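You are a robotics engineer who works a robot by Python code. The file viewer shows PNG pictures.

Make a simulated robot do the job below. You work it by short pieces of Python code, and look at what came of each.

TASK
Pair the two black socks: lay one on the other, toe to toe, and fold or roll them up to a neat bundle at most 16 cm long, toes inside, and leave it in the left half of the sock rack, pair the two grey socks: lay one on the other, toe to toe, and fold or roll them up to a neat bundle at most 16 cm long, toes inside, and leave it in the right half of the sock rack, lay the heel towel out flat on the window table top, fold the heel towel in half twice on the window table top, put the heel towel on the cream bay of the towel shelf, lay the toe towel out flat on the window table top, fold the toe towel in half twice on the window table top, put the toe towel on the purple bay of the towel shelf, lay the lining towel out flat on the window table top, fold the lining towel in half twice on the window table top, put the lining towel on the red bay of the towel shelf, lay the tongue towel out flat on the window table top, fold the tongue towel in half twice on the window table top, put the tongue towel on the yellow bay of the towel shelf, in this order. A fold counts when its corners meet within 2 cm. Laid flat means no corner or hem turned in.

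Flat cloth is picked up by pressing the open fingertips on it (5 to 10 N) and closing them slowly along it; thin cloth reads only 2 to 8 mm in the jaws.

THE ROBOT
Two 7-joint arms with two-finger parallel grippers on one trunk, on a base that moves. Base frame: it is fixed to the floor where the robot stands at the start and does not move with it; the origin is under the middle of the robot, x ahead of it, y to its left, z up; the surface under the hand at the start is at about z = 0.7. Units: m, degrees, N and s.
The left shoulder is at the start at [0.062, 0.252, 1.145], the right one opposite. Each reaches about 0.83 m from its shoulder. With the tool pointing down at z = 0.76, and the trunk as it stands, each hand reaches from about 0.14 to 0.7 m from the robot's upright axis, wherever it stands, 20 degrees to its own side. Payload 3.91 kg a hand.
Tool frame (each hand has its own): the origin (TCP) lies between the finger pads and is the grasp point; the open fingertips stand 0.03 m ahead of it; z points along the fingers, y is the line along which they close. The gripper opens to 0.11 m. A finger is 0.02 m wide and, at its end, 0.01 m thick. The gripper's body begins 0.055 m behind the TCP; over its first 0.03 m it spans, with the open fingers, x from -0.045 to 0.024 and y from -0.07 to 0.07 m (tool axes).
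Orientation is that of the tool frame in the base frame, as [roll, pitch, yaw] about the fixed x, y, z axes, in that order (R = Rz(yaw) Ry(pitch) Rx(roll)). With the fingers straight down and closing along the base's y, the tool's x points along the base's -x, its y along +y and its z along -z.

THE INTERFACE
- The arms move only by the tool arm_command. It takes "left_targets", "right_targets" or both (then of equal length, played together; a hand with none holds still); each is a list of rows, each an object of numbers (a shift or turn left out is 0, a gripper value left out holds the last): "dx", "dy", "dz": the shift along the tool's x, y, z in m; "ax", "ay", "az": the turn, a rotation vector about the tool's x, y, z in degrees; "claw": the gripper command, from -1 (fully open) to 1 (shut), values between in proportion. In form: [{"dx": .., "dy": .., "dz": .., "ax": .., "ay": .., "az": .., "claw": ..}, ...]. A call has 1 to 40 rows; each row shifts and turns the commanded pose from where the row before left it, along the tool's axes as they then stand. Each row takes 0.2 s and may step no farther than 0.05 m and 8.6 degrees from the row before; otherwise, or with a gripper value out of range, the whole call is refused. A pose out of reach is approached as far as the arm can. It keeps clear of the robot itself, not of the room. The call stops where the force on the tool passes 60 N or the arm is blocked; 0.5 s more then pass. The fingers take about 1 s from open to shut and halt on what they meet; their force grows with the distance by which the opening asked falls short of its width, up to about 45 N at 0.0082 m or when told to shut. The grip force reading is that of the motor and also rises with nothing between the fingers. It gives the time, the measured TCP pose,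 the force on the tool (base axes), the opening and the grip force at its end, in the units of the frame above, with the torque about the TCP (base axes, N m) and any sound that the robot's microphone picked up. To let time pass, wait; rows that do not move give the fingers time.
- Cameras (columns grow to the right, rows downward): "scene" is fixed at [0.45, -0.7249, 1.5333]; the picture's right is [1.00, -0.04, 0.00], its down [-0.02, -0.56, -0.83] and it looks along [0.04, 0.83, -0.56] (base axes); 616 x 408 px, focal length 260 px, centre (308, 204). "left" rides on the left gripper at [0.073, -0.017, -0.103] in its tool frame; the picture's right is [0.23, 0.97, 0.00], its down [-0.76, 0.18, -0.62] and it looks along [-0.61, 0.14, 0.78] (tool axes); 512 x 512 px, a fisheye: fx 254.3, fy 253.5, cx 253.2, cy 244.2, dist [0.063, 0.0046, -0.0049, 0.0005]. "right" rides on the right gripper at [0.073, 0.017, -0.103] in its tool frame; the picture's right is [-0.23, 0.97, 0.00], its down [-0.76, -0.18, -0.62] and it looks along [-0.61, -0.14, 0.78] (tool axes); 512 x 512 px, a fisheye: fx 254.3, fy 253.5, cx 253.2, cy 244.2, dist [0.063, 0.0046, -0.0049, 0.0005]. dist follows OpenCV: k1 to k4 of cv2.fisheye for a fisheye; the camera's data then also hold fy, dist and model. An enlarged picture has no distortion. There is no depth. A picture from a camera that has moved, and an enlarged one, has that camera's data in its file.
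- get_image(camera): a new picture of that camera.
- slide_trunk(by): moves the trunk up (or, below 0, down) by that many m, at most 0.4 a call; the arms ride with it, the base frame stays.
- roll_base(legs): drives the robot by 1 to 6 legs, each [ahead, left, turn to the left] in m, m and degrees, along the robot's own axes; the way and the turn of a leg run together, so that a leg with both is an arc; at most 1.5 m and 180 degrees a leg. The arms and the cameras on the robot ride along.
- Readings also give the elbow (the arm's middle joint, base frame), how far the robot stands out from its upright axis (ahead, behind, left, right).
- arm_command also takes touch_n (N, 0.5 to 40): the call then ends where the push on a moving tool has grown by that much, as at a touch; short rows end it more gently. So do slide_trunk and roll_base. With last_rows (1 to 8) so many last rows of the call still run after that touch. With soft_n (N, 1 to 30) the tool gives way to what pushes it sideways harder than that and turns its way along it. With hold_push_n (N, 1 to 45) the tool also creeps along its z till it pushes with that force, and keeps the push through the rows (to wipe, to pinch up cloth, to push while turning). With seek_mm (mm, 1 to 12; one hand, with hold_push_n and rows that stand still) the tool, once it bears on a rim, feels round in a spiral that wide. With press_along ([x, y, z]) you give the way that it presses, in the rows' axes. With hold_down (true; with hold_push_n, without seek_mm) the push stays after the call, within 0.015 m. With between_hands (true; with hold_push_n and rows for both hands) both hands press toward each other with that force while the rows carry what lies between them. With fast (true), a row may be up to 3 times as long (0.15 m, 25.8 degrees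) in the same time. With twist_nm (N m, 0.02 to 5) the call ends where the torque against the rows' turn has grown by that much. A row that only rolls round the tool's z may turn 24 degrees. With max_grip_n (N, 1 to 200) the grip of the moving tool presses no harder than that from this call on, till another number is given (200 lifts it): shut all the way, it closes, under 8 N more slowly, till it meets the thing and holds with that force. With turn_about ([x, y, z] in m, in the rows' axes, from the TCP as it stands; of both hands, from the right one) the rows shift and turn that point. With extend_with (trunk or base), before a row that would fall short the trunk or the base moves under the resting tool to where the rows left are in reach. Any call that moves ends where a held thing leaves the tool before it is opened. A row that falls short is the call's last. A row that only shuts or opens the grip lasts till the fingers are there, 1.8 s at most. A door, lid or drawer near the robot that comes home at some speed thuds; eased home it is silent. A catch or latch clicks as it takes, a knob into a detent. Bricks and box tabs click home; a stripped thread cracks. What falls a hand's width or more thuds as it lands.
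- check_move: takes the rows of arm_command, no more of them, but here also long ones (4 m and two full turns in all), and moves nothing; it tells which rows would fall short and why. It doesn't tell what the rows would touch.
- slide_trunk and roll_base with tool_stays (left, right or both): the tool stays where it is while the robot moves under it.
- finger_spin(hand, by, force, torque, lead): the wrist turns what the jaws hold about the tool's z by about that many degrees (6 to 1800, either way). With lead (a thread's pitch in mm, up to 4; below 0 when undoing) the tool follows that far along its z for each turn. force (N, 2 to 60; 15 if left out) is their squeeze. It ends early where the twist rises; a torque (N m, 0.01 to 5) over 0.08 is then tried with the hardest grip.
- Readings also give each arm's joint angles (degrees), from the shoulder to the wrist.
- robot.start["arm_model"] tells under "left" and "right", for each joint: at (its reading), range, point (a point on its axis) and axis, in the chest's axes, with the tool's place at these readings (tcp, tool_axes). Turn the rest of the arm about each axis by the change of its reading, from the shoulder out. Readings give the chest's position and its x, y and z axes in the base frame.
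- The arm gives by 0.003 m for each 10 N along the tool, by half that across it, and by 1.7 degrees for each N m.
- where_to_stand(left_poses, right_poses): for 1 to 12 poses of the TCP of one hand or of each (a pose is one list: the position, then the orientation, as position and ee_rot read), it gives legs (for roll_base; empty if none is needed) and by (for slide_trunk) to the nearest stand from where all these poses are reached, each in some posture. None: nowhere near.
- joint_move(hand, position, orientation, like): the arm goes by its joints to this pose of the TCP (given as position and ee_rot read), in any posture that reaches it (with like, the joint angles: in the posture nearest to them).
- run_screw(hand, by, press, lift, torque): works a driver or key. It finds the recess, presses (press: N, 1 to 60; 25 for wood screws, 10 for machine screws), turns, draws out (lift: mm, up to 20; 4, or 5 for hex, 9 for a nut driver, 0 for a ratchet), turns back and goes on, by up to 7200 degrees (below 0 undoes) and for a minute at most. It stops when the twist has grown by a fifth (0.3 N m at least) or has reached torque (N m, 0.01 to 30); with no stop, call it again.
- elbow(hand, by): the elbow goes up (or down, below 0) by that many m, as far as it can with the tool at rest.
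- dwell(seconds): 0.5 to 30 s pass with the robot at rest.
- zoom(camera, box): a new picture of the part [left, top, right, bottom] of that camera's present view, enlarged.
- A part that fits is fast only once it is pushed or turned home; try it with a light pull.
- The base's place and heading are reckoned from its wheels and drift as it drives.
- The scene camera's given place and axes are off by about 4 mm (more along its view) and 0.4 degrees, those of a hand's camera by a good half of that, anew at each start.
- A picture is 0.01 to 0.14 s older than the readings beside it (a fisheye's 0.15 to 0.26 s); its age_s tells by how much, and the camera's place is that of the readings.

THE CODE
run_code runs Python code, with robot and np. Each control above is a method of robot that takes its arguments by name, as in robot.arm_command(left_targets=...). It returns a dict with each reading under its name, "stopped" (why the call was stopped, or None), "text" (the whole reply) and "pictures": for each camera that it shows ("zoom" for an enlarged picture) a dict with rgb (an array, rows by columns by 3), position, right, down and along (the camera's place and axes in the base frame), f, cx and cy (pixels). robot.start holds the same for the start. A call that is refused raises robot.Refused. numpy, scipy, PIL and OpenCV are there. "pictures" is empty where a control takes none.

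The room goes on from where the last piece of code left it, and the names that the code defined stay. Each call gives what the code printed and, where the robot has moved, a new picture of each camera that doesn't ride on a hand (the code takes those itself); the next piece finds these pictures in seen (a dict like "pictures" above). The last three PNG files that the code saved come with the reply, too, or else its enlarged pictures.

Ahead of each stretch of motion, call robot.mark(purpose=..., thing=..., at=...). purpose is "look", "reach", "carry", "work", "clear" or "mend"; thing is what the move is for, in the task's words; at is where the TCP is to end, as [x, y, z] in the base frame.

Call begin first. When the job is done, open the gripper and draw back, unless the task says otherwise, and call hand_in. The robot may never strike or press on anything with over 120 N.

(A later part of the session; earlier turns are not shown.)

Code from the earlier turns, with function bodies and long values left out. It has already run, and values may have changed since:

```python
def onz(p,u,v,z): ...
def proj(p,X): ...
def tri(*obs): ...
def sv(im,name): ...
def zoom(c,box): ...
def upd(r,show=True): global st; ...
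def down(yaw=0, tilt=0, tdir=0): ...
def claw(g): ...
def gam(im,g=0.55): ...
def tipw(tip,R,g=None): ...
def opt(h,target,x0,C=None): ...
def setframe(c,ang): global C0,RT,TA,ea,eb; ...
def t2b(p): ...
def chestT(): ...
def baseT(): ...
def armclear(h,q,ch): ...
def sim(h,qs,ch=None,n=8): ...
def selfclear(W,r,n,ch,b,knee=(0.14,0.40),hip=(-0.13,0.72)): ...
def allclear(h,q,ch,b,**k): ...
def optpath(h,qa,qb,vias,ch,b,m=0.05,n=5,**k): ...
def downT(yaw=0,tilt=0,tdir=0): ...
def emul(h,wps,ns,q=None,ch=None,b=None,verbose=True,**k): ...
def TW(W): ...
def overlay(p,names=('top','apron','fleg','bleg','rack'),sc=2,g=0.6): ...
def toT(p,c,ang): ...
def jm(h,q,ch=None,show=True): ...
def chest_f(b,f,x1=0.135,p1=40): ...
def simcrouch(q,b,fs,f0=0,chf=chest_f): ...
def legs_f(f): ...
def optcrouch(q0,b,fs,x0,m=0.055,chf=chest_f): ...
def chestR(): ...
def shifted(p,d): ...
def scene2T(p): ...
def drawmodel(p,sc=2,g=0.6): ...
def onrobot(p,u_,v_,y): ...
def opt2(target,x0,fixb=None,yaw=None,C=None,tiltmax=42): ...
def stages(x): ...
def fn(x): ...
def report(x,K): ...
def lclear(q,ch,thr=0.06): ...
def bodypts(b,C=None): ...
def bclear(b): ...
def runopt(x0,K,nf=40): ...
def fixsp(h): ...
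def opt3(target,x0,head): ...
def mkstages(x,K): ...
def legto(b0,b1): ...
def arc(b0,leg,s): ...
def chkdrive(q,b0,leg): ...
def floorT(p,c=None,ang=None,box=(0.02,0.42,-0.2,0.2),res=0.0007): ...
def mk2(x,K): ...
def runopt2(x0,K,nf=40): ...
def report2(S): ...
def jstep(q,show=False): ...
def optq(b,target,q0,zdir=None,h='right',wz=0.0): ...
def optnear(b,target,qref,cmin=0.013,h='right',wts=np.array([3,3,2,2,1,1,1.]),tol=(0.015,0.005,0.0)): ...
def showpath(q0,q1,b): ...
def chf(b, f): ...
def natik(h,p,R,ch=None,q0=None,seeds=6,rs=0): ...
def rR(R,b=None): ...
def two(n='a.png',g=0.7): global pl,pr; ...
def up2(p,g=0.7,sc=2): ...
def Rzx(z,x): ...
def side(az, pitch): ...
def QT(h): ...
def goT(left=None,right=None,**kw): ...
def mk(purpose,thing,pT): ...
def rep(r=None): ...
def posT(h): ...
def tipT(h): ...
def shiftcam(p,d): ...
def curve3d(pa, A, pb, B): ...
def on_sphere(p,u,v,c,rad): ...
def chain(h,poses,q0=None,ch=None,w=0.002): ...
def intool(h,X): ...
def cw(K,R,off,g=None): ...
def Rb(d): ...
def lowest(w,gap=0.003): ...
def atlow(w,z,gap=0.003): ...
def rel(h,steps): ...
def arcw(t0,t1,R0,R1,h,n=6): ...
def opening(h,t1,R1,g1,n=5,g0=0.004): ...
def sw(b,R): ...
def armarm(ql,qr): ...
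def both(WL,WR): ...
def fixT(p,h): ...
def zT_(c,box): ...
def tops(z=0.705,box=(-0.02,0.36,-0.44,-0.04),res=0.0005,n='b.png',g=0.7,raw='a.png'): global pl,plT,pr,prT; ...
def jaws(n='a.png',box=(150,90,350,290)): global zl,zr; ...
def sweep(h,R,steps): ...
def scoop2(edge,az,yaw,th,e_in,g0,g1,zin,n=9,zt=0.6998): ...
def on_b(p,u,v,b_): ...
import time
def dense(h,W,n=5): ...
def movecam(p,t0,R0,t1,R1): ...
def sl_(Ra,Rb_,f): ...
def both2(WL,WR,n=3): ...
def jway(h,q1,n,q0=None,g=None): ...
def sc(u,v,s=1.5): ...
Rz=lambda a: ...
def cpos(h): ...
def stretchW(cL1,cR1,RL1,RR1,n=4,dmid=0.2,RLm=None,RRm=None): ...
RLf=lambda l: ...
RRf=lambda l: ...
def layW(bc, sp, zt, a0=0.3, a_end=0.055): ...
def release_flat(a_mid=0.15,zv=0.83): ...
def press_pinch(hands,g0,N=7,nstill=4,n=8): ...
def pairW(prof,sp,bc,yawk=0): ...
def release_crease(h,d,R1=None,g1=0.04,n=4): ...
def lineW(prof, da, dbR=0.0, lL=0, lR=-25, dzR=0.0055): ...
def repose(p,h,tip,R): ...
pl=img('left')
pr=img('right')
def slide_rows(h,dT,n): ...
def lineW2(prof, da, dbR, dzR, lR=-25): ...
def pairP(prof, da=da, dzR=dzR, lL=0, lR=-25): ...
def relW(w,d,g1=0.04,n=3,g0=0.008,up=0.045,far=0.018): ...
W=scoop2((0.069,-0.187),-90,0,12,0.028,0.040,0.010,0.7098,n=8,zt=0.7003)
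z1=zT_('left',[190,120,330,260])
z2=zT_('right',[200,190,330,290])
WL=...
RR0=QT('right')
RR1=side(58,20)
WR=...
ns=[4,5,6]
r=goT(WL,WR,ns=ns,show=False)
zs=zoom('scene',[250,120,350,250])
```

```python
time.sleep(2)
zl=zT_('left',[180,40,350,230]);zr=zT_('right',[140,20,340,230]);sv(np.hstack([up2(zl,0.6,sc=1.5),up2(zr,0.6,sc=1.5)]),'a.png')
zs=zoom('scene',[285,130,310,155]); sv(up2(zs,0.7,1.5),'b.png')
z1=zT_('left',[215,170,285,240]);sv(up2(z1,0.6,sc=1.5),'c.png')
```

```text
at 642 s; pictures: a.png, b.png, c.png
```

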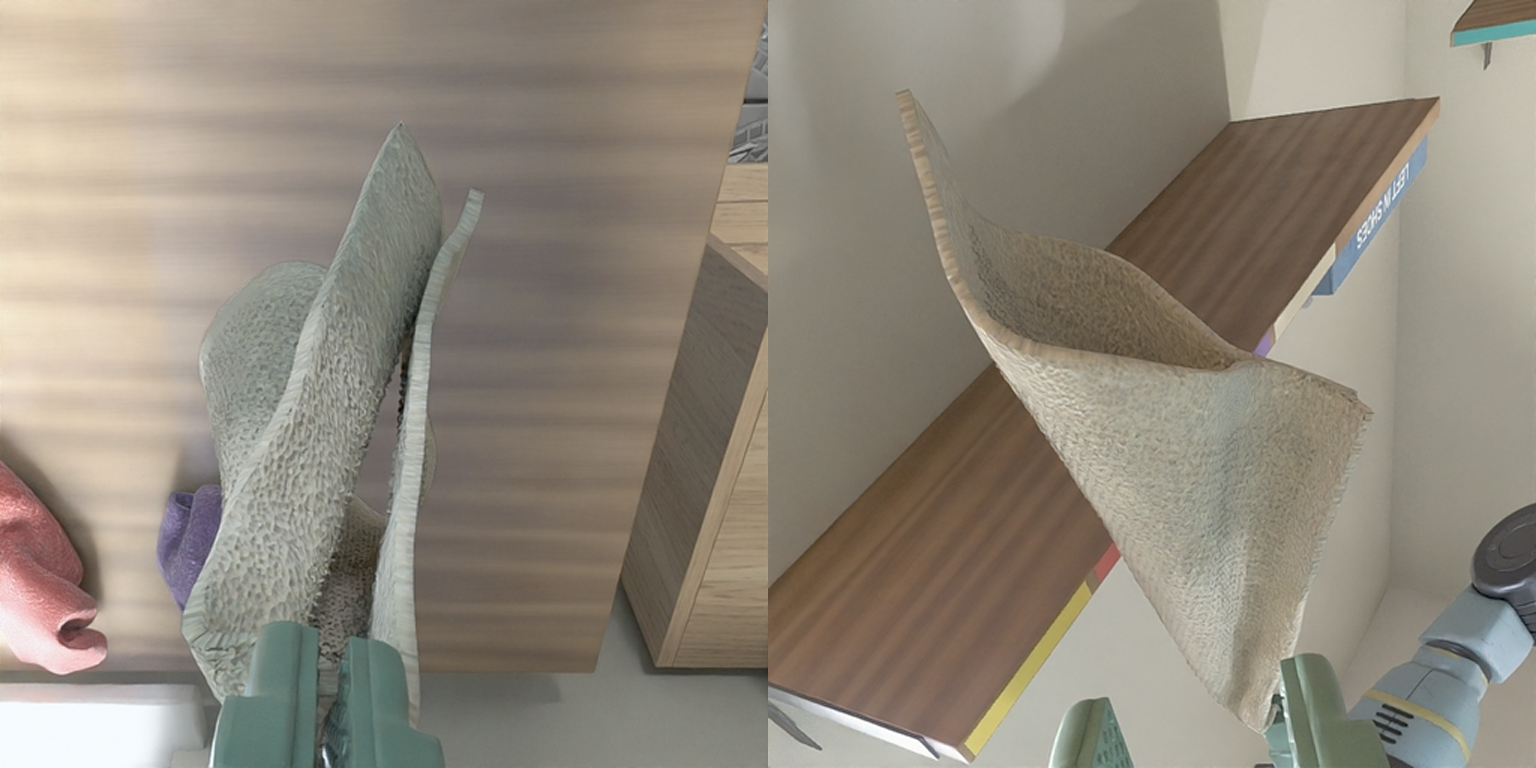

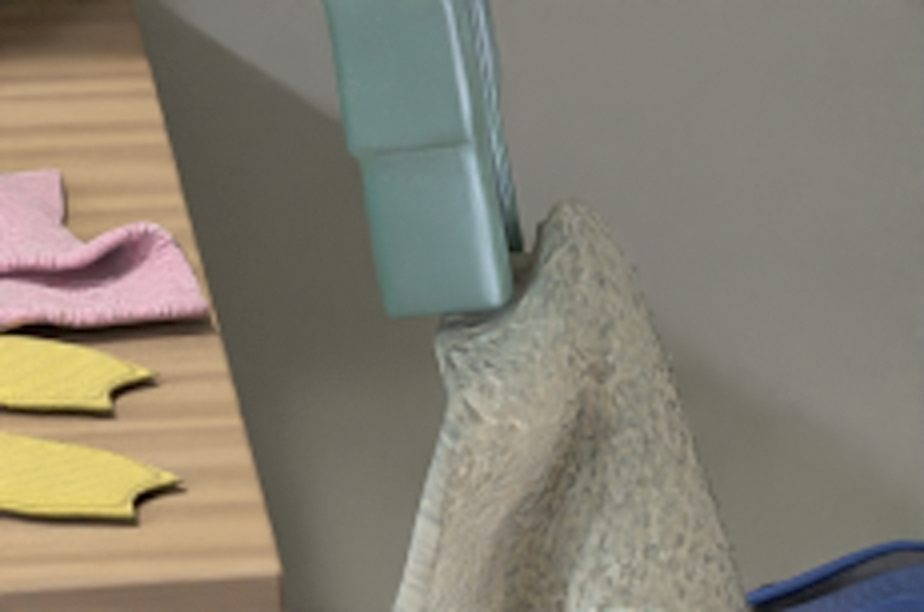

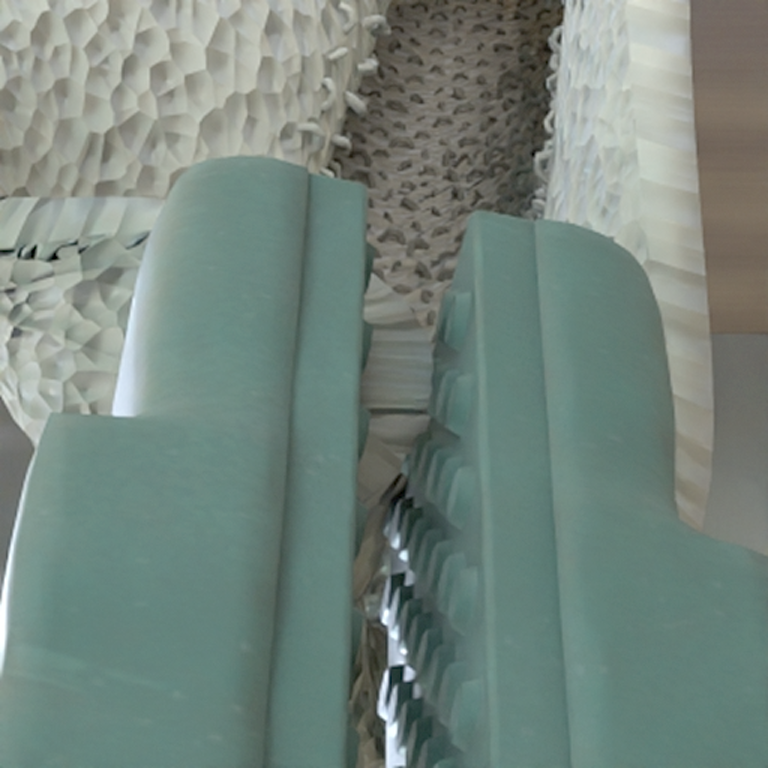

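```python
for nm,a_ in(('A',(400,122)),('B',(475,193))):
    for b_ in((1372,412),(1357,392)):
        K_,e=tri((zl,)+sc(*a_),(zr,)+sc(b_[0]-768,b_[1]));print(nm,b_,K_,e,np.linalg.norm(K_-tipT('left')).round(3))
for uv in((400,122),(360,195),(330,270),(440,200)): print(uv,onz(zl,uv[0]/1.5,uv[1]/1.5,0.96).round(3))
```

```text
A (1372, 412) [ 0.1459 -0.1833  0.9724] [0.0001, 0.0001] 0.203
A (1357, 392) [ 0.149  -0.1841  0.9638] [0.0024, 0.0024] 0.211
B (1372, 412) [ 0.1582 -0.1594  0.9883] [0.0035, 0.0035] 0.188
B (1357, 392) [ 0.1619 -0.1595  0.9793] [0.0008, 0.0008] 0.196
(400, 122) [ 0.147 -0.183  0.96 ]
(360, 195) [ 0.165 -0.196  0.96 ]
(330, 270) [ 0.186 -0.207  0.96 ]
(440, 200) [ 0.167 -0.169  0.96 ]
at 642 s; pictures: none, as the robot has not moved
```

```python
KA=np.array([0.1459,-0.1833,0.9724]);tL=tipT('left');tn=tL+[0.005,0,-0.01]
Rn=Rz(58)*QT('left');Kp=tn+Rz(58).apply(KA-tL);Rr=side(54,20)
WR=[cw(Kp,Rr,np.array([0.013,0,0.085]),0.03)];WL=[tipw(tn,Rn)]
both2(WL,WR,1)
mk('mend','heel towel',WR[-1][0])
r=goT(WL,WR,ns=[10],show=False);rep(r)
r=upd(robot.dwell(seconds=1.5),False);time.sleep(2)
zl=zT_('left',[160,30,350,220]);zr=zT_('right',[140,50,360,270]);sv(np.hstack([up2(zl,0.6,sc=1.5),up2(zr,0.6,sc=1.5)]),'a.png')
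print(Kp,proj(zl,Kp)*1.5,proj(zr,Kp)*1.5+[768,0])
```

```text
0.0 0.0 (0.272, 'finger', 'finger') [ 150   18  -91   89  113 -103  116] (0.132, 'finger/shelf') [  21   30  -34  128  144  -11 -120] (0.105, 'fore/top')
t 643.9 stop None
  left tip [ 0.213 -0.2    1.154] gap 0.0043 F [0.2, 0.1, -0.3] q [149.2, 18.1, -90.0, 88.4, 112.9, -103.1, 115.7] (0.132, 'finger/shelf')
  right tip [ 0.132 -0.29   0.957] gap 0.03 F [0.5, 0.0, -0.8] q [19.0, 27.4, -31.5, 128.3, 132.8, -13.0, -109.9] (0.106, 'fore/top')
[ 0.16695663 -0.24423433  0.9624    ] [440.7905003  183.07757655] [1135.90724264  435.36856941]
at 648 s; pictures: scene, a.png
```

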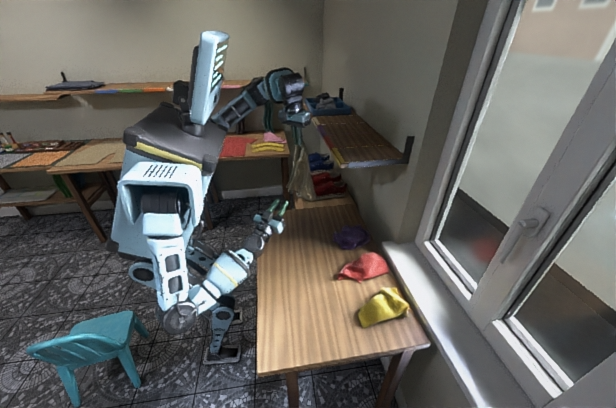

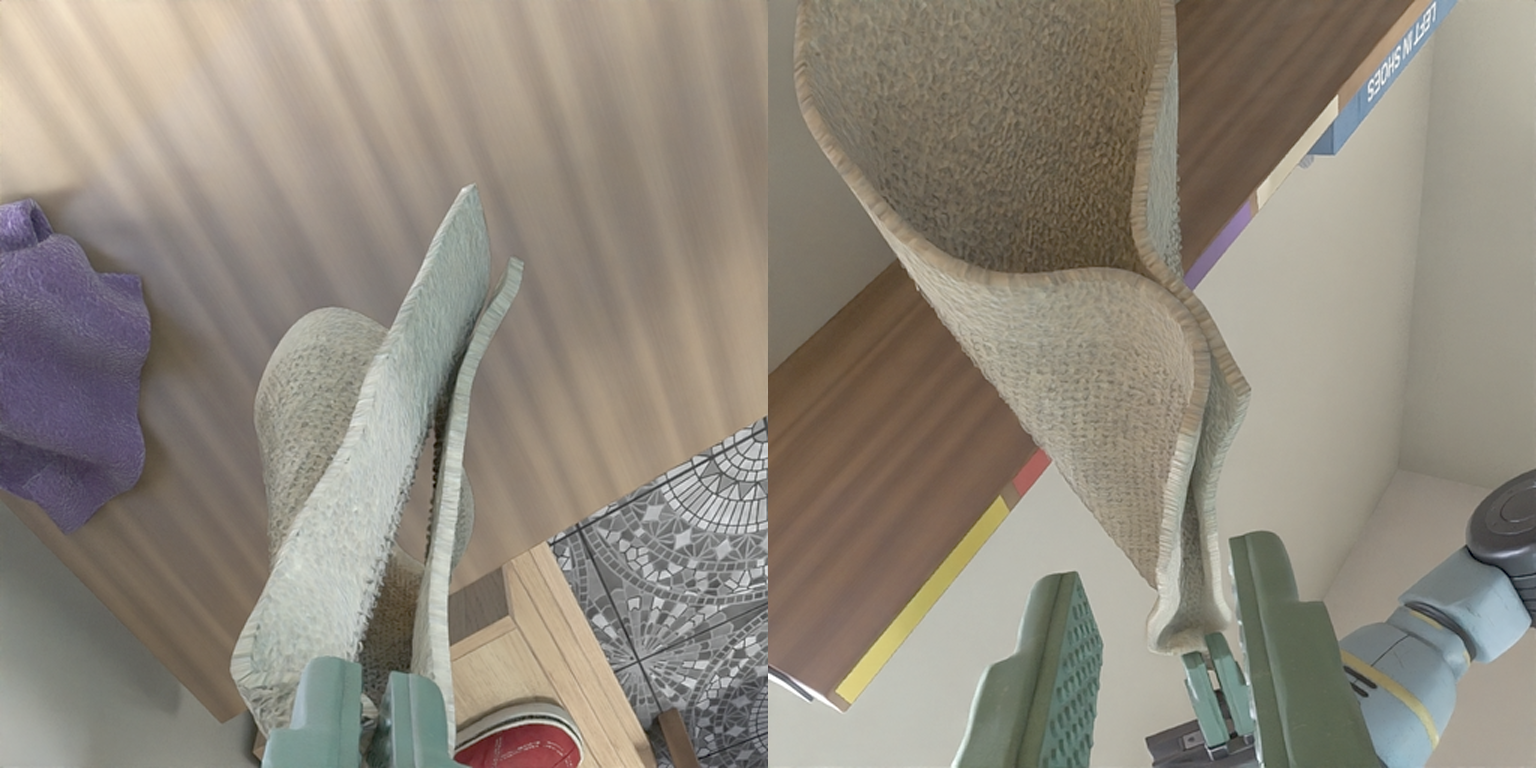

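```python
KA,e=tri((zl,)+sc(468,187),(zr,)+sc(1193-768,425));print('A',KA,e,intool('right',KA))
KB,e=tri((zl,)+sc(516,260),(zr,)+sc(1243-768,392));print('B',KB,e,intool('right',KB))
z1=zT_('right',[240,130,310,200]);z2=zT_('left',[250,60,310,120]);sv(np.hstack([up2(z2,0.6,sc=1.5),up2(z1,0.6,sc=1.5)]),'a.png')
```

```text
A [ 0.1577 -0.2368  0.9636] [0.0033, 0.0033] [0.0137 0.0116 0.0872]
B [ 0.1544 -0.2139  0.9695] [0.002, 0.002] [0.0138 0.0278 0.1047]
at 648 s; pictures: a.png
```

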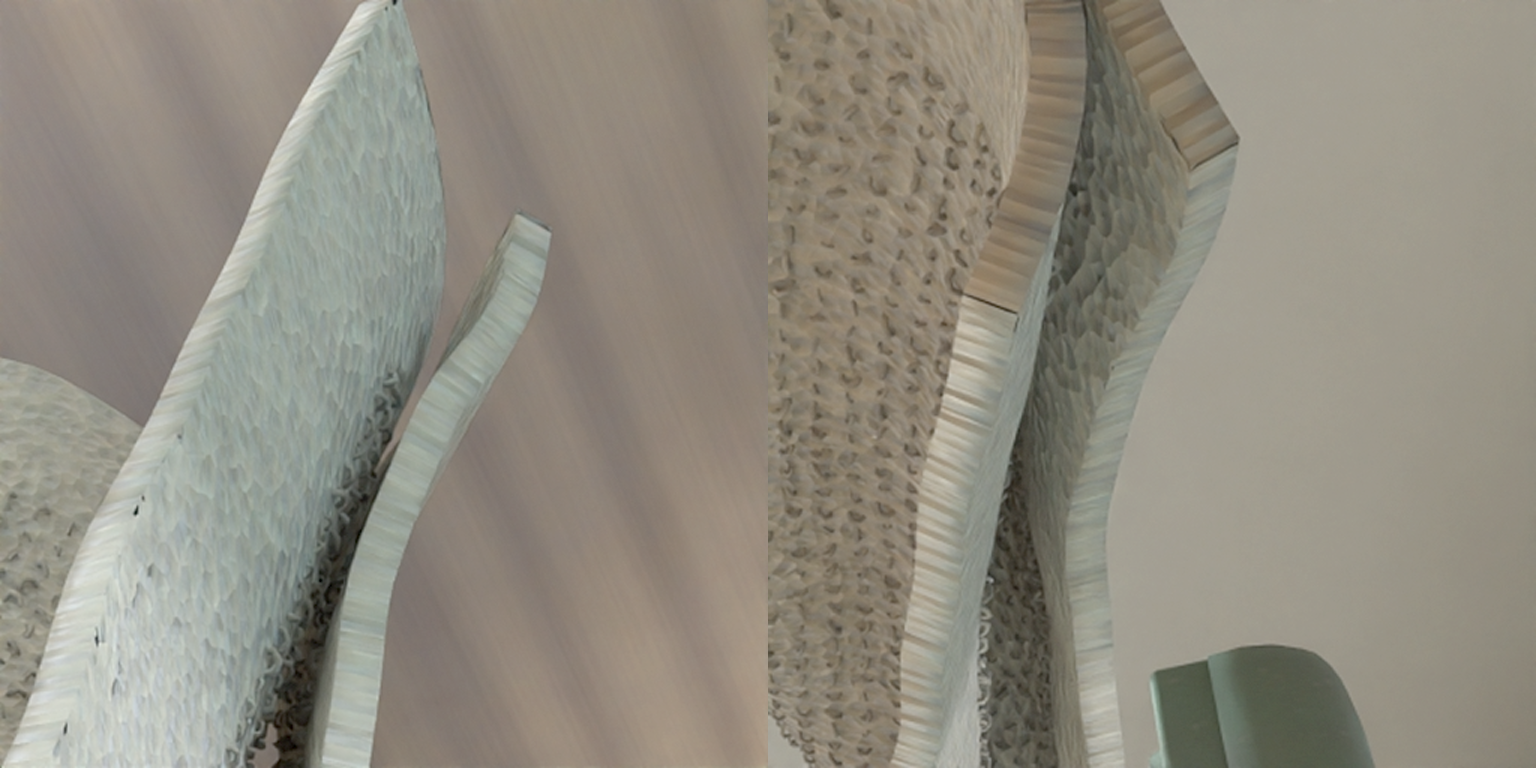

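```python
KA,e=tri((z2,)+sc(388,0),(z1,)+sc(992-768,305));print('A',KA,e,intool('right',KA))
KB,e=tri((z2,)+sc(535,220),(z1,)+sc(1215-768,155));print('B',KB,e,intool('right',KB))
kt=intool('right',KA);Rr=QT('right');d=kt-np.array([0.012,0.0,0.007]);print(d)
p1=posT('right')+Rr.apply(d)
mk('mend','heel towel',p1)
r=goT(None,[(posT('right')+Rr.apply([d[0],d[1],d[2]-0.035]),Rr,0.02),(p1,Rr)],ns=[3,3],show=False);rep(r)
zl=zT_('left',[230,50,330,150]);zr=zT_('right',[190,130,310,250]);sv(np.hstack([up2(zl,0.6,sc=1.5),up2(zr,0.6,sc=1.5)]),'a.png')
```

```text
A [ 0.158  -0.2378  0.9658] [0.0012, 0.0012] [0.0114 0.0108 0.0873]
B [ 0.1532 -0.2134  0.9701] [0.0015, 0.0015] [0.0131 0.0291 0.1046]
[-0.0006  0.0108  0.0803]
t 649.7 stop None
  left tip [ 0.215 -0.2    1.155] gap 0.0043 F [-0.5, 0.3, -0.7] q [149.1, 18.0, -90.0, 88.2, 112.9, -103.2, 115.4] (0.131, 'finger/shelf')
  right tip [ 0.171 -0.222  0.982] gap 0.0199 F [0.1, -0.6, 0.8] q [37.1, 23.6, -46.9, 123.0, 128.6, 1.3, -104.1] (0.088, 'fore/top')
at 650 s; pictures: scene, a.png
```

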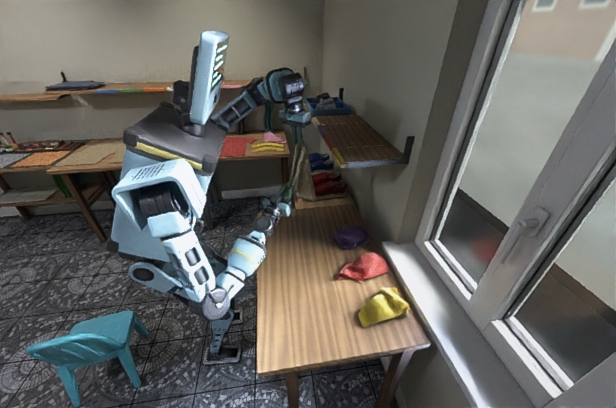

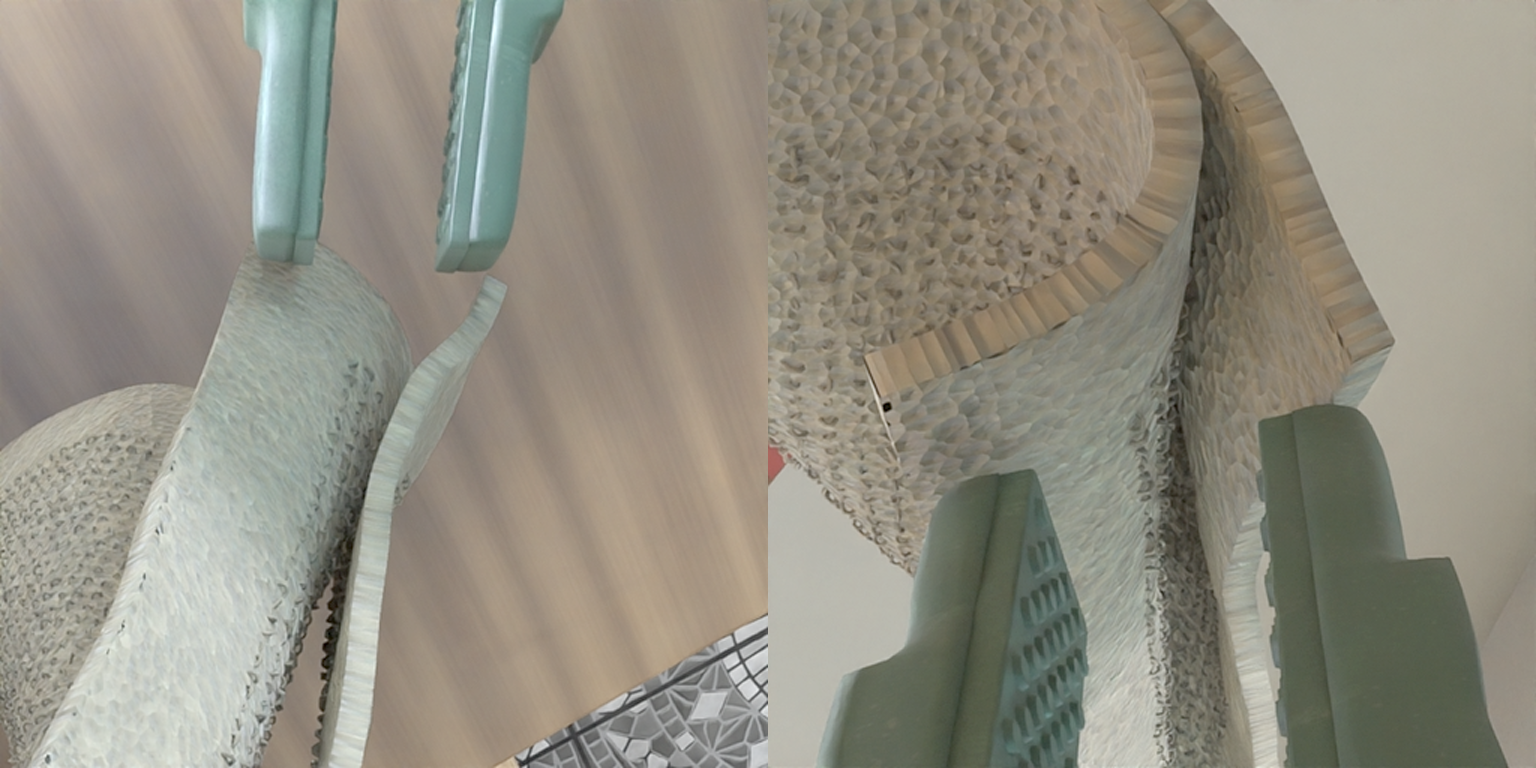

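```python
Rr=QT('right');p1=posT('right')+Rr.apply([0,-0.009,-0.042])
mk('mend','heel towel',p1)
r=goT(None,[(p1,Rr,0.024)],ns=[4],show=False);rep(r)
r=upd(robot.dwell(seconds=4.0),False)
ims=[]
for i in range(3):
    zl=zT_('left',[230,50,330,150]);zr=zT_('right',[190,100,310,220]);ims.append(np.vstack([gam(zl['rgb'],0.6),gam(zr['rgb'],0.6)]))
    if i<2: r=upd(robot.dwell(seconds=0.5),False)
sv(np.hstack(ims),'a.png')
```

```text
t 652.0 stop None
  left tip [ 0.215 -0.2    1.155] gap 0.0043 F [0.3, -0.5, 0.6] q [149.1, 18.1, -90.0, 88.2, 112.9, -103.1, 115.4] (0.131, 'finger/shelf')
  right tip [ 0.153 -0.262  0.968] gap 0.0242 F [-0.6, -0.1, -0.2] q [27.6, 25.9, -38.3, 126.0, 127.4, -6.5, -103.8] (0.1, 'fore/top')
at 657 s; pictures: scene, a.png
```

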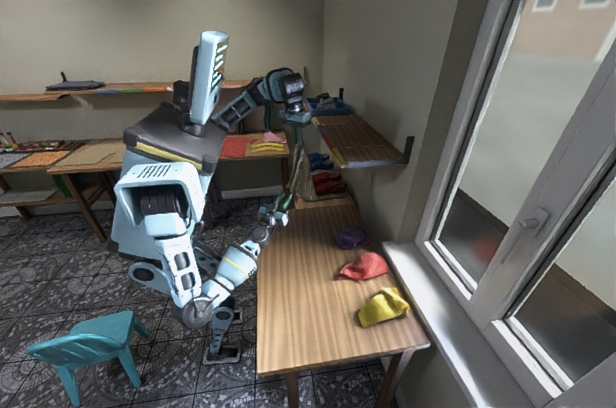

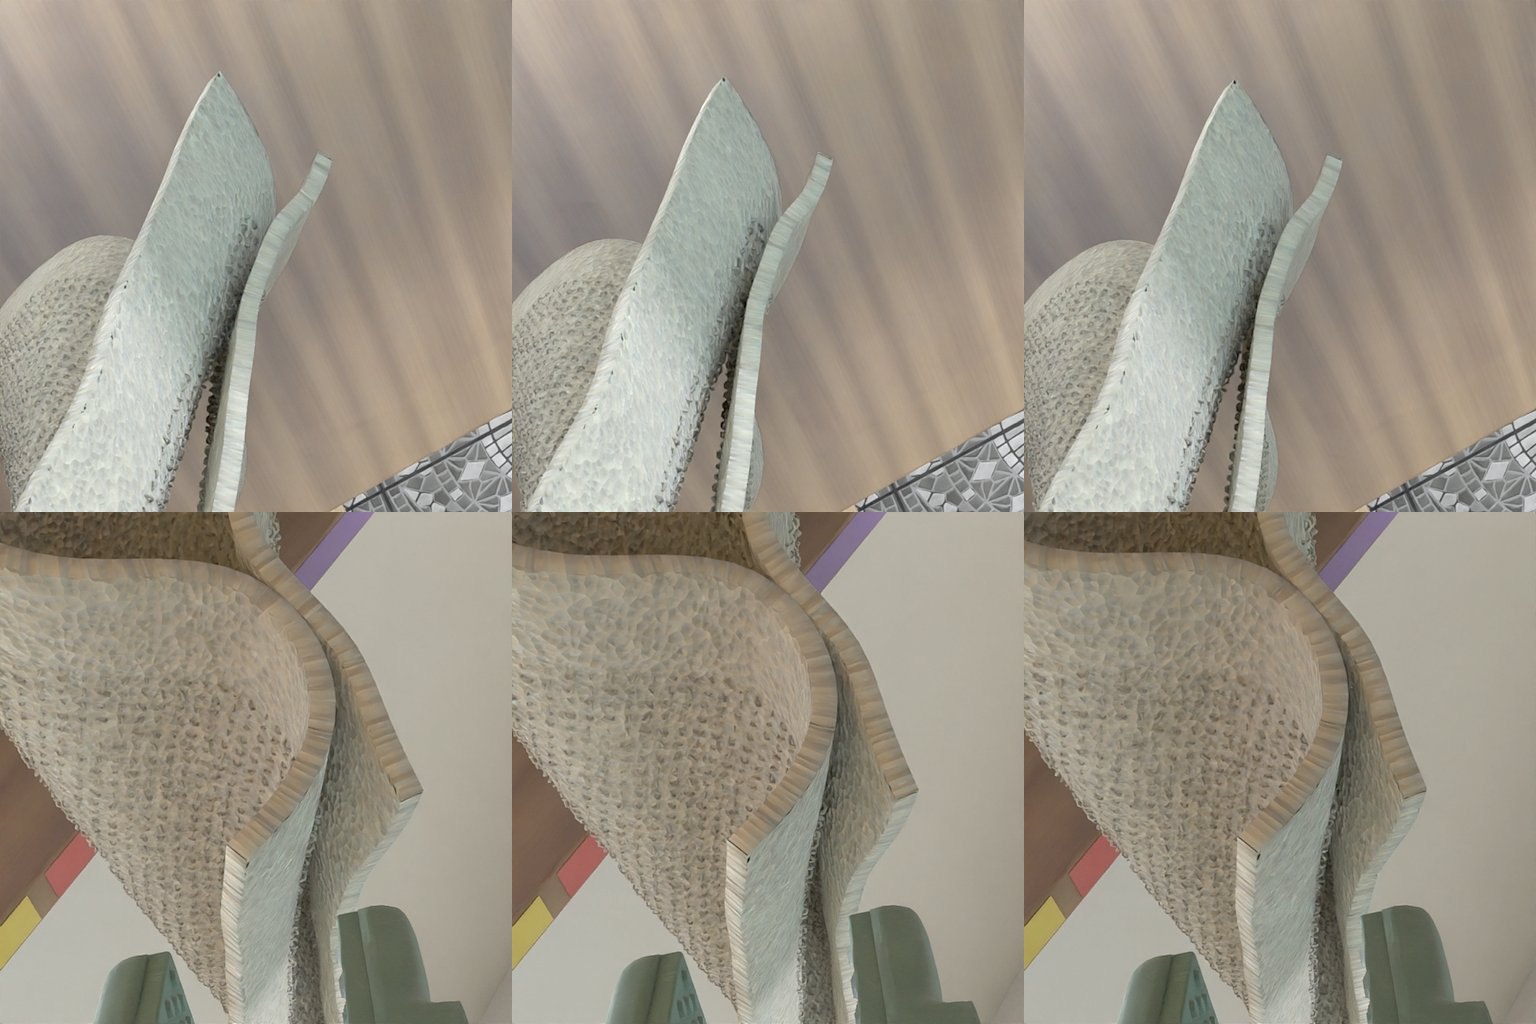

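```python
KA,e=tri((zl,210,81),(zr,226,337));print('A',KA,e,intool('right',KA))
KB,e=tri((zl,310,158),(zr,390,282));print('B',KB,e,intool('right',KB))
kt=intool('right',KA);Rr=QT('right');d=kt-np.array([0.012,-0.003,0.007]);print(d)
p1=posT('right')+Rr.apply(d)
mk('mend','heel towel',p1)
r=goT(None,[(posT('right')+Rr.apply([d[0],d[1],d[2]-0.033]),Rr,0.024),(p1,Rr)],ns=[2,3],show=False);rep(r)
zl=zT_('left',[230,50,330,150]);zr=zT_('right',[190,130,310,250]);sv(np.hstack([up2(zl,0.6,sc=1.5),up2(zr,0.6,sc=1.5)]),'a.png')
```

```text
A [ 0.1686 -0.2412  0.9616] [0.0007, 0.0007] [ 0.0149 -0.0009  0.0514]
B [ 0.1538 -0.2135  0.9695] [0.001, 0.001] [0.0122 0.0274 0.0669]
[0.0029 0.0021 0.0444]
t 658.5 stop None
  left tip [ 0.215 -0.2    1.155] gap 0.0043 F [1.2, -0.3, 0.4] q [149.1, 18.0, -90.0, 88.2, 112.9, -103.2, 115.4] (0.131, 'finger/shelf')
  right tip [ 0.178 -0.226  0.982] gap 0.0242 F [-1.0, -0.3, 0.0] q [37.2, 23.3, -45.9, 122.0, 126.0, 0.1, -101.0] (0.086, 'fore/top')
at 659 s; pictures: scene, a.png
```

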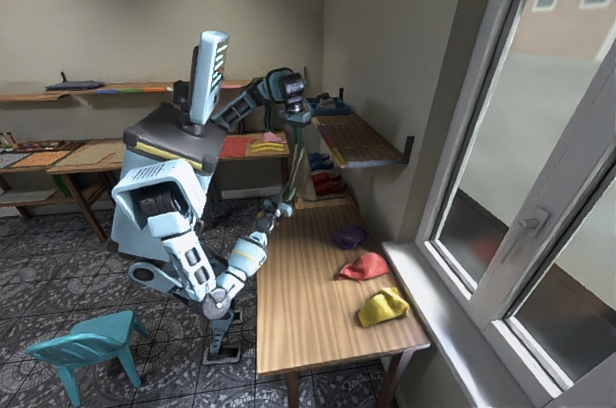

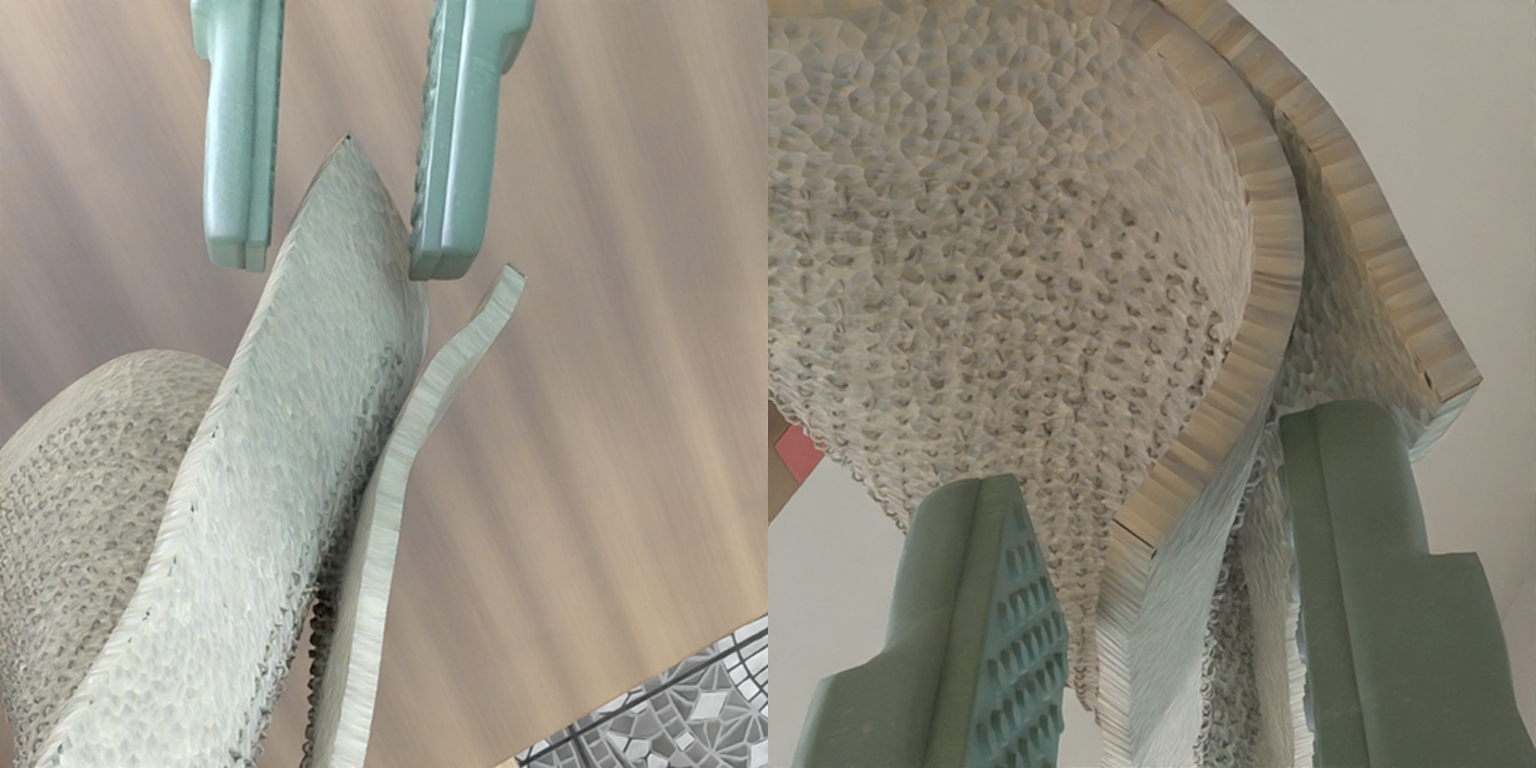

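```python
r=upd(robot.arm_command(right_targets=[dict(claw=claw(0.012)),dict(claw=1.0)]),False);rep(r)
offL=np.array([0.0,0,0.025]);offR=np.array([0.012,0,0.007])
RLi=lambda l: Rb(l)*down(85,30,-90)
bc=-0.258
WL,WR=stretchW((0.29,bc+0.105,0.985),(0.29,bc-0.105,0.99),RLi(40),RRf(45),dmid=0.195,RRm=side(85,0))
both2(WL,WR,1);goT(WL,WR,ns=[3,3,3,3],check=True)
```

```text
t 665.1 stop None
  left tip [ 0.215 -0.2    1.155] gap 0.0043 F [-0.3, 0.0, 0.3] q [149.1, 18.1, -90.0, 88.2, 112.9, -103.1, 115.4] (0.131, 'finger/shelf')
  right tip [ 0.177 -0.226  0.982] gap 0.0036 F [0.7, -0.2, -0.6] q [37.2, 23.4, -45.9, 122.1, 126.0, 0.1, -101.0] (0.086, 'fore/top')
0.0 0.0 (0.205, 'finger', 'finger') [144  29 -90  99 106 -90 123] (0.1, 'finger/shelf') [ 55  39 -51 117 133 -13 -85] (0.138, 'fore/top')
0.0 0.0 (0.203, 'finger', 'finger') [138  39 -90 109  97 -76 131] (0.075, 'finger/shelf') [ 70  42 -53 104 137 -38 -77] (0.115, 'body/shelf')
0.0 0.0 (0.195, 'finger', 'finger') [130  47 -92 117  83 -62 141] (0.047, 'body/shelf') [ 82  45 -56 116  79 -46 -35] (0.083, 'body/shelf')
0.0 0.0 (0.169, 'cam', 'body') [118  52 -91 121  61 -48 155] (0.045, 'body/shelf') [ 94  38 -65 120  44 -75 -23] (0.067, 'body/shelf')
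[3, 3, 5, 5] every row is in reach
at 665 s; pictures: scene
```

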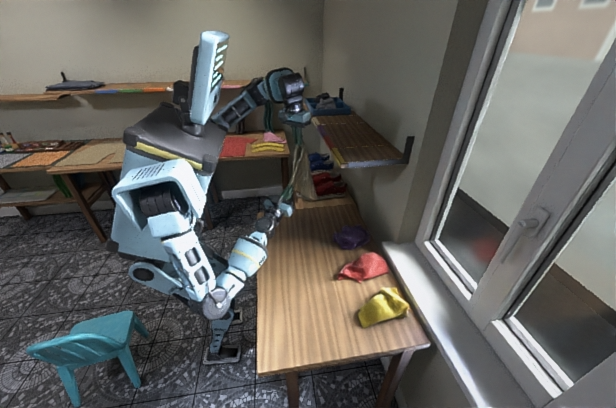

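```python
mk('work','heel towel',WL[-1][0])
r=goT(WL,WR,ns=[3,3,3,3],show=False);rep(r)
time.sleep(2)
print(cpos('left'),cpos('right'))
two('a.png')
zs=zoom('scene',[280,170,370,260]);zsT=scene2T(zs); sv(up2(zs,0.7,1.5),'b.png')
```

```text
t 668.9 stop None
  left tip [ 0.293 -0.156  0.983] gap 0.0043 F [0.7, -2.0, -0.6] q [121.3, 52.1, -95.1, 121.2, 61.6, -46.0, 156.2] (0.044, 'body/shelf')
  right tip [ 0.301 -0.342  0.978] gap 0.0036 F [-0.5, 1.4, -0.2] q [119.3, 40.7, -93.4, 120.2, 48.1, -60.4, -7.1] (0.066, 'body/shelf')
[ 0.28982308 -0.15339416  0.98671056] [ 0.28891944 -0.36149374  0.99023881]
at 669 s; pictures: scene, a.png, b.png
```

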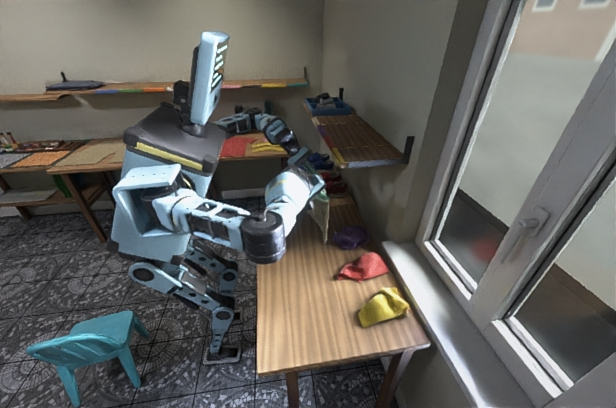

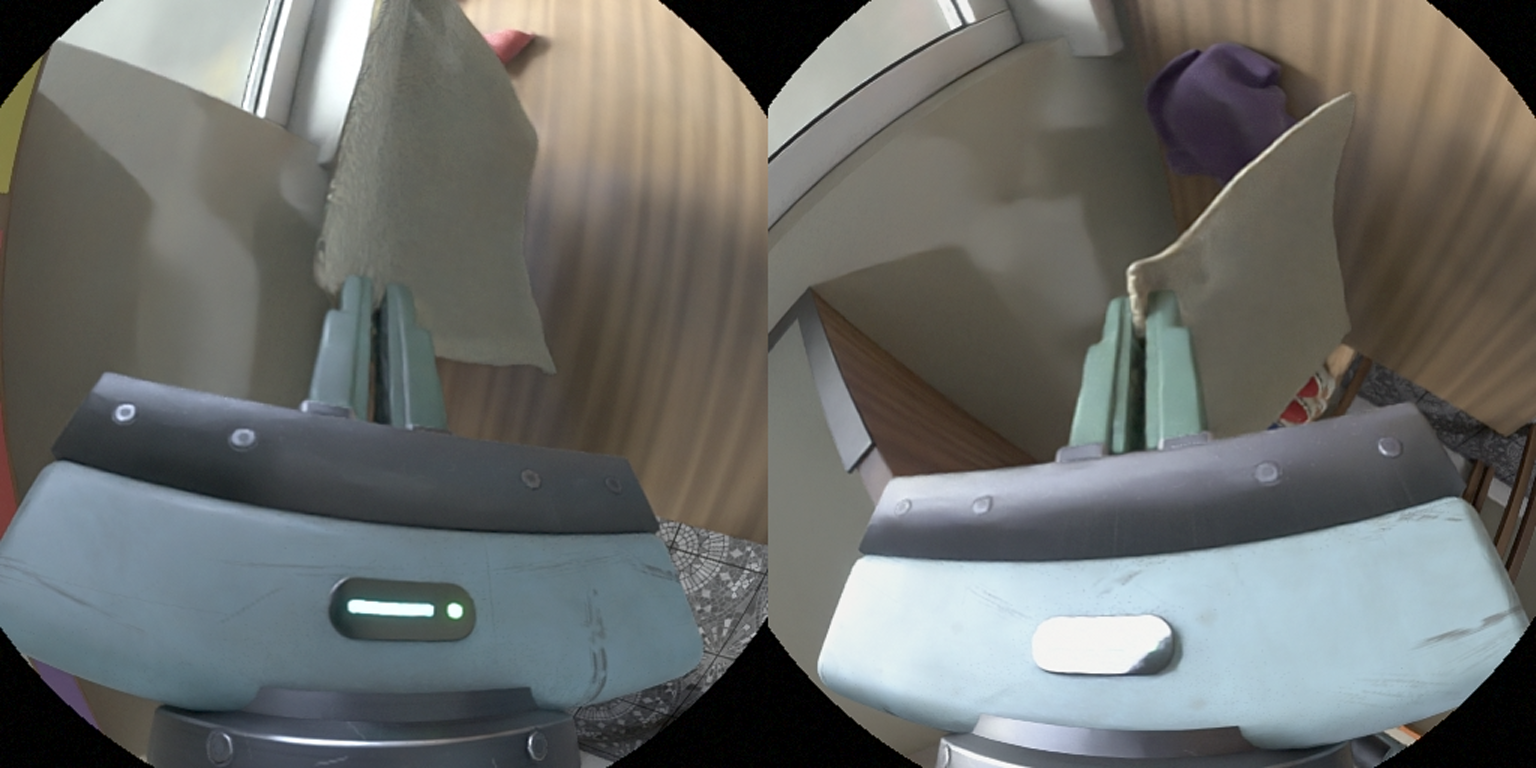

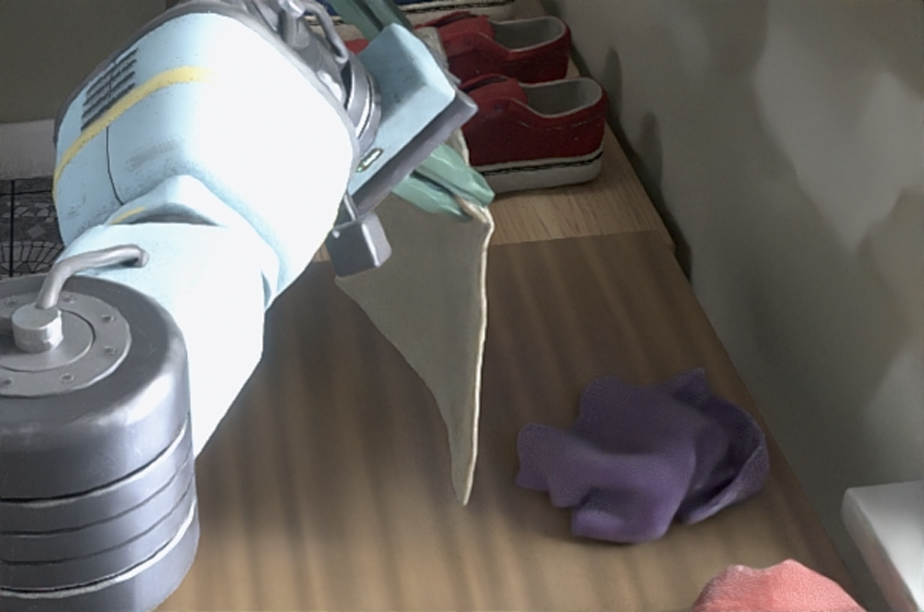

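```python
z1=zT_('left',[180,110,320,250]);z2=zT_('left',[170,0,390,220]);sv(np.hstack([up2(z1,0.55,sc=1.5),up2(z2,0.55,sc=1.5)]),'a.png')
zs=zoom('scene',[310,178,340,208]); sv(up2(zs,0.7,1.5),'b.png')
```

```text
at 669 s; pictures: a.png, b.png
```

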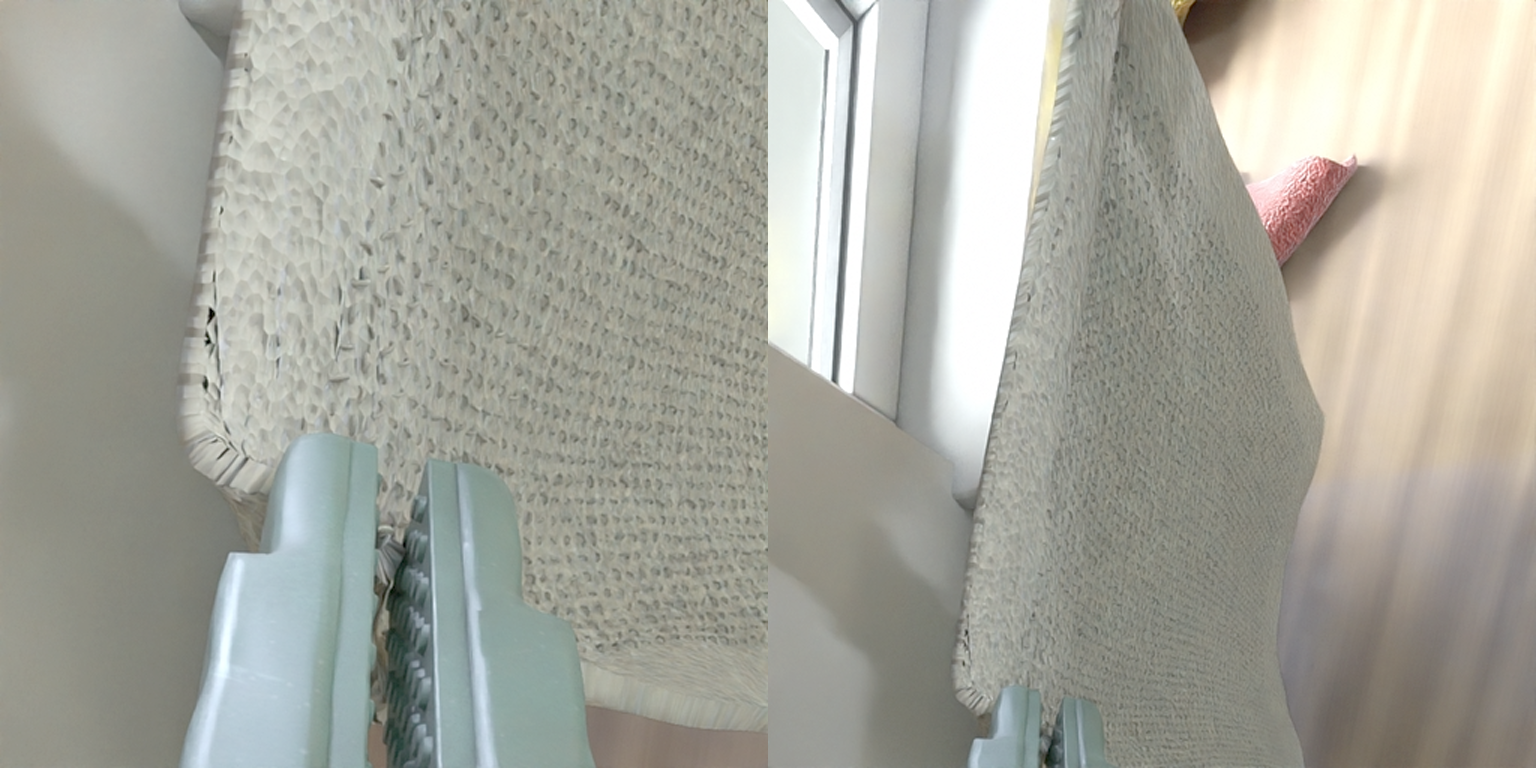

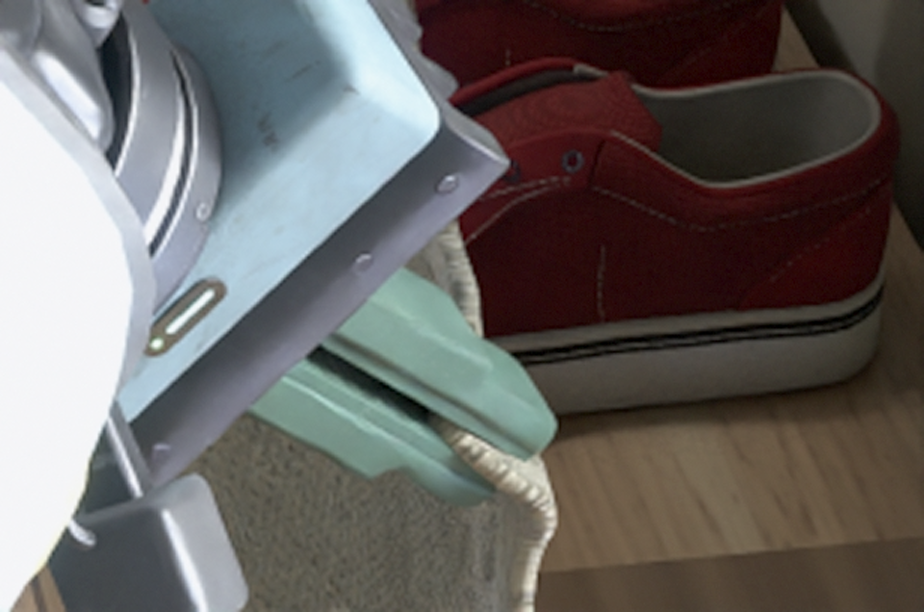

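```python
plT=fixT(pl,'left');prT=fixT(pr,'right')
print(tri((prT,(1352-768)/1.5,95/1.5),(zsT,467/1.5,500/1.5)))
print(tri((plT,555/1.5,372/1.5),(prT,(1349-768)/1.5,330/1.5)),tri((plT,555/1.5,372/1.5),(zsT,340/1.5,278/1.5)))
```

```text
(array([ 0.3025, -0.3456,  0.7408]), [0.0006, 0.0006])
(array([ 0.255 , -0.1205,  0.7685]), [0.0003, 0.0003]) (array([ 0.2552, -0.1202,  0.7656]), [0.0006, 0.0006])
at 669 s; pictures: none, as the robot has not moved
```

```python
sp=0.208
pR_=[(0.298,0.966,45),(0.28,0.944,44),(0.24,0.926,42),(0.185,0.884,37),(0.123,0.803,28),(0.076,0.748,22),(0.058,0.73,20)]
pL_=[(0.312,0.94,42),(0.295,0.914,41),(0.25,0.898,40),(0.195,0.858,35),(0.138,0.785,27),(0.096,0.735,21),(0.08,0.72,18)]
WL=[cw((a,bc+sp/2,z),RLi(l),offL) for a,z,l in pL_];WR=[cw((a,bc-sp/2,z),RRf(l),offR) for a,z,l in pR_]
WL[-1]=atlow(WL[-1],0.706);WR[-1]=atlow(WR[-1],0.705)
both2(WL,WR,1);ns=[2,2,3,3,4,3,2];goT(WL,WR,ns=ns,check=True)
```

```text
0.0 0.0 (0.16, 'cam', 'body') [115  50 -97 117  53 -41 158] (0.058, 'body/shelf') [116  40 -95 118  45 -58  -7] (0.063, 'body/shelf')
0.0 0.0 (0.16, 'cam', 'body') [111  51 -97 119  48 -41 161] (0.088, 'body/shelf') [114  41 -96 121  41 -59  -4] (0.086, 'body/shelf')
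0.0 0.0 (0.16, 'cam', 'body') [108  54 -97 127  40 -45 167] (0.128, 'body/shelf') [112  43 -97 128  38 -62   0] (0.127, 'body/shelf')
0.0 0.0 (0.161, 'cam', 'body') [101  56 -98 133  35 -48 172] (0.16, 'finger/top') [107  43 -99 134  34 -66   5] (0.176, 'finger/top')
0.0 0.0 (0.162, 'cam', 'body') [ 86  56 -95 134  30 -48 172] (0.091, 'finger/top') [  97   43 -105  135   27  -65   10] (0.1, 'finger/top')
0.0 0.0 (0.164, 'cam', 'body') [ 77  55 -95 132  27 -47 172] (0.044, 'finger/top') [  89   42 -108  134   22  -64   12] (0.048, 'finger/top')
0.0 0.0 (0.164, 'cam', 'body') [ 75  55 -96 131  27 -46 172] (0.03, 'finger/top') [  86   42 -110  133   20  -63   13] (0.029, 'finger/top')
[2, 2, 3, 3, 4, 3, 2] every row is in reach
at 669 s; pictures: scene
```

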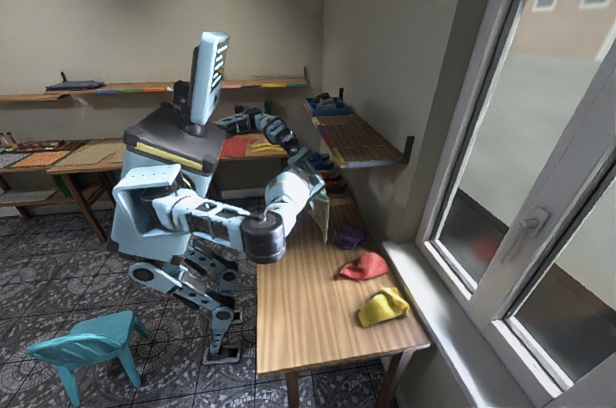

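```python
RLi=lambda l,y=76: Rb(l)*down(y,30,-90)
WL=[cw((a,bc+sp/2,z),RLi(l,y),offL) for (a,z,l),y in zip(pL_,(84,83,80,76,74,74,74))];WL[-1]=atlow(WL[-1],0.706)
mk('work','heel towel',WL[-1][0])
r=goT(WL,WR,ns=ns,show=False);rep(r)
two('a.png')
zs=zoom('scene',[240,190,360,280]);zsT=scene2T(zs); sv(up2(zs,0.7,1.5),'b.png')
```

```text
t 673.6 stop None
  left tip [ 0.081 -0.156  0.714] gap 0.0043 F [0.2, -1.1, 0.5] q [67.6, 55.0, -87.3, 130.9, 29.2, -48.6, 155.7] (0.029, 'finger/top')
  right tip [ 0.066 -0.343  0.711] gap 0.0036 F [0.0, 1.5, -0.1] q [87.0, 41.8, -110.1, 132.4, 20.7, -62.4, 13.1] (0.03, 'finger/top')
at 674 s; pictures: scene, a.png, b.png
```

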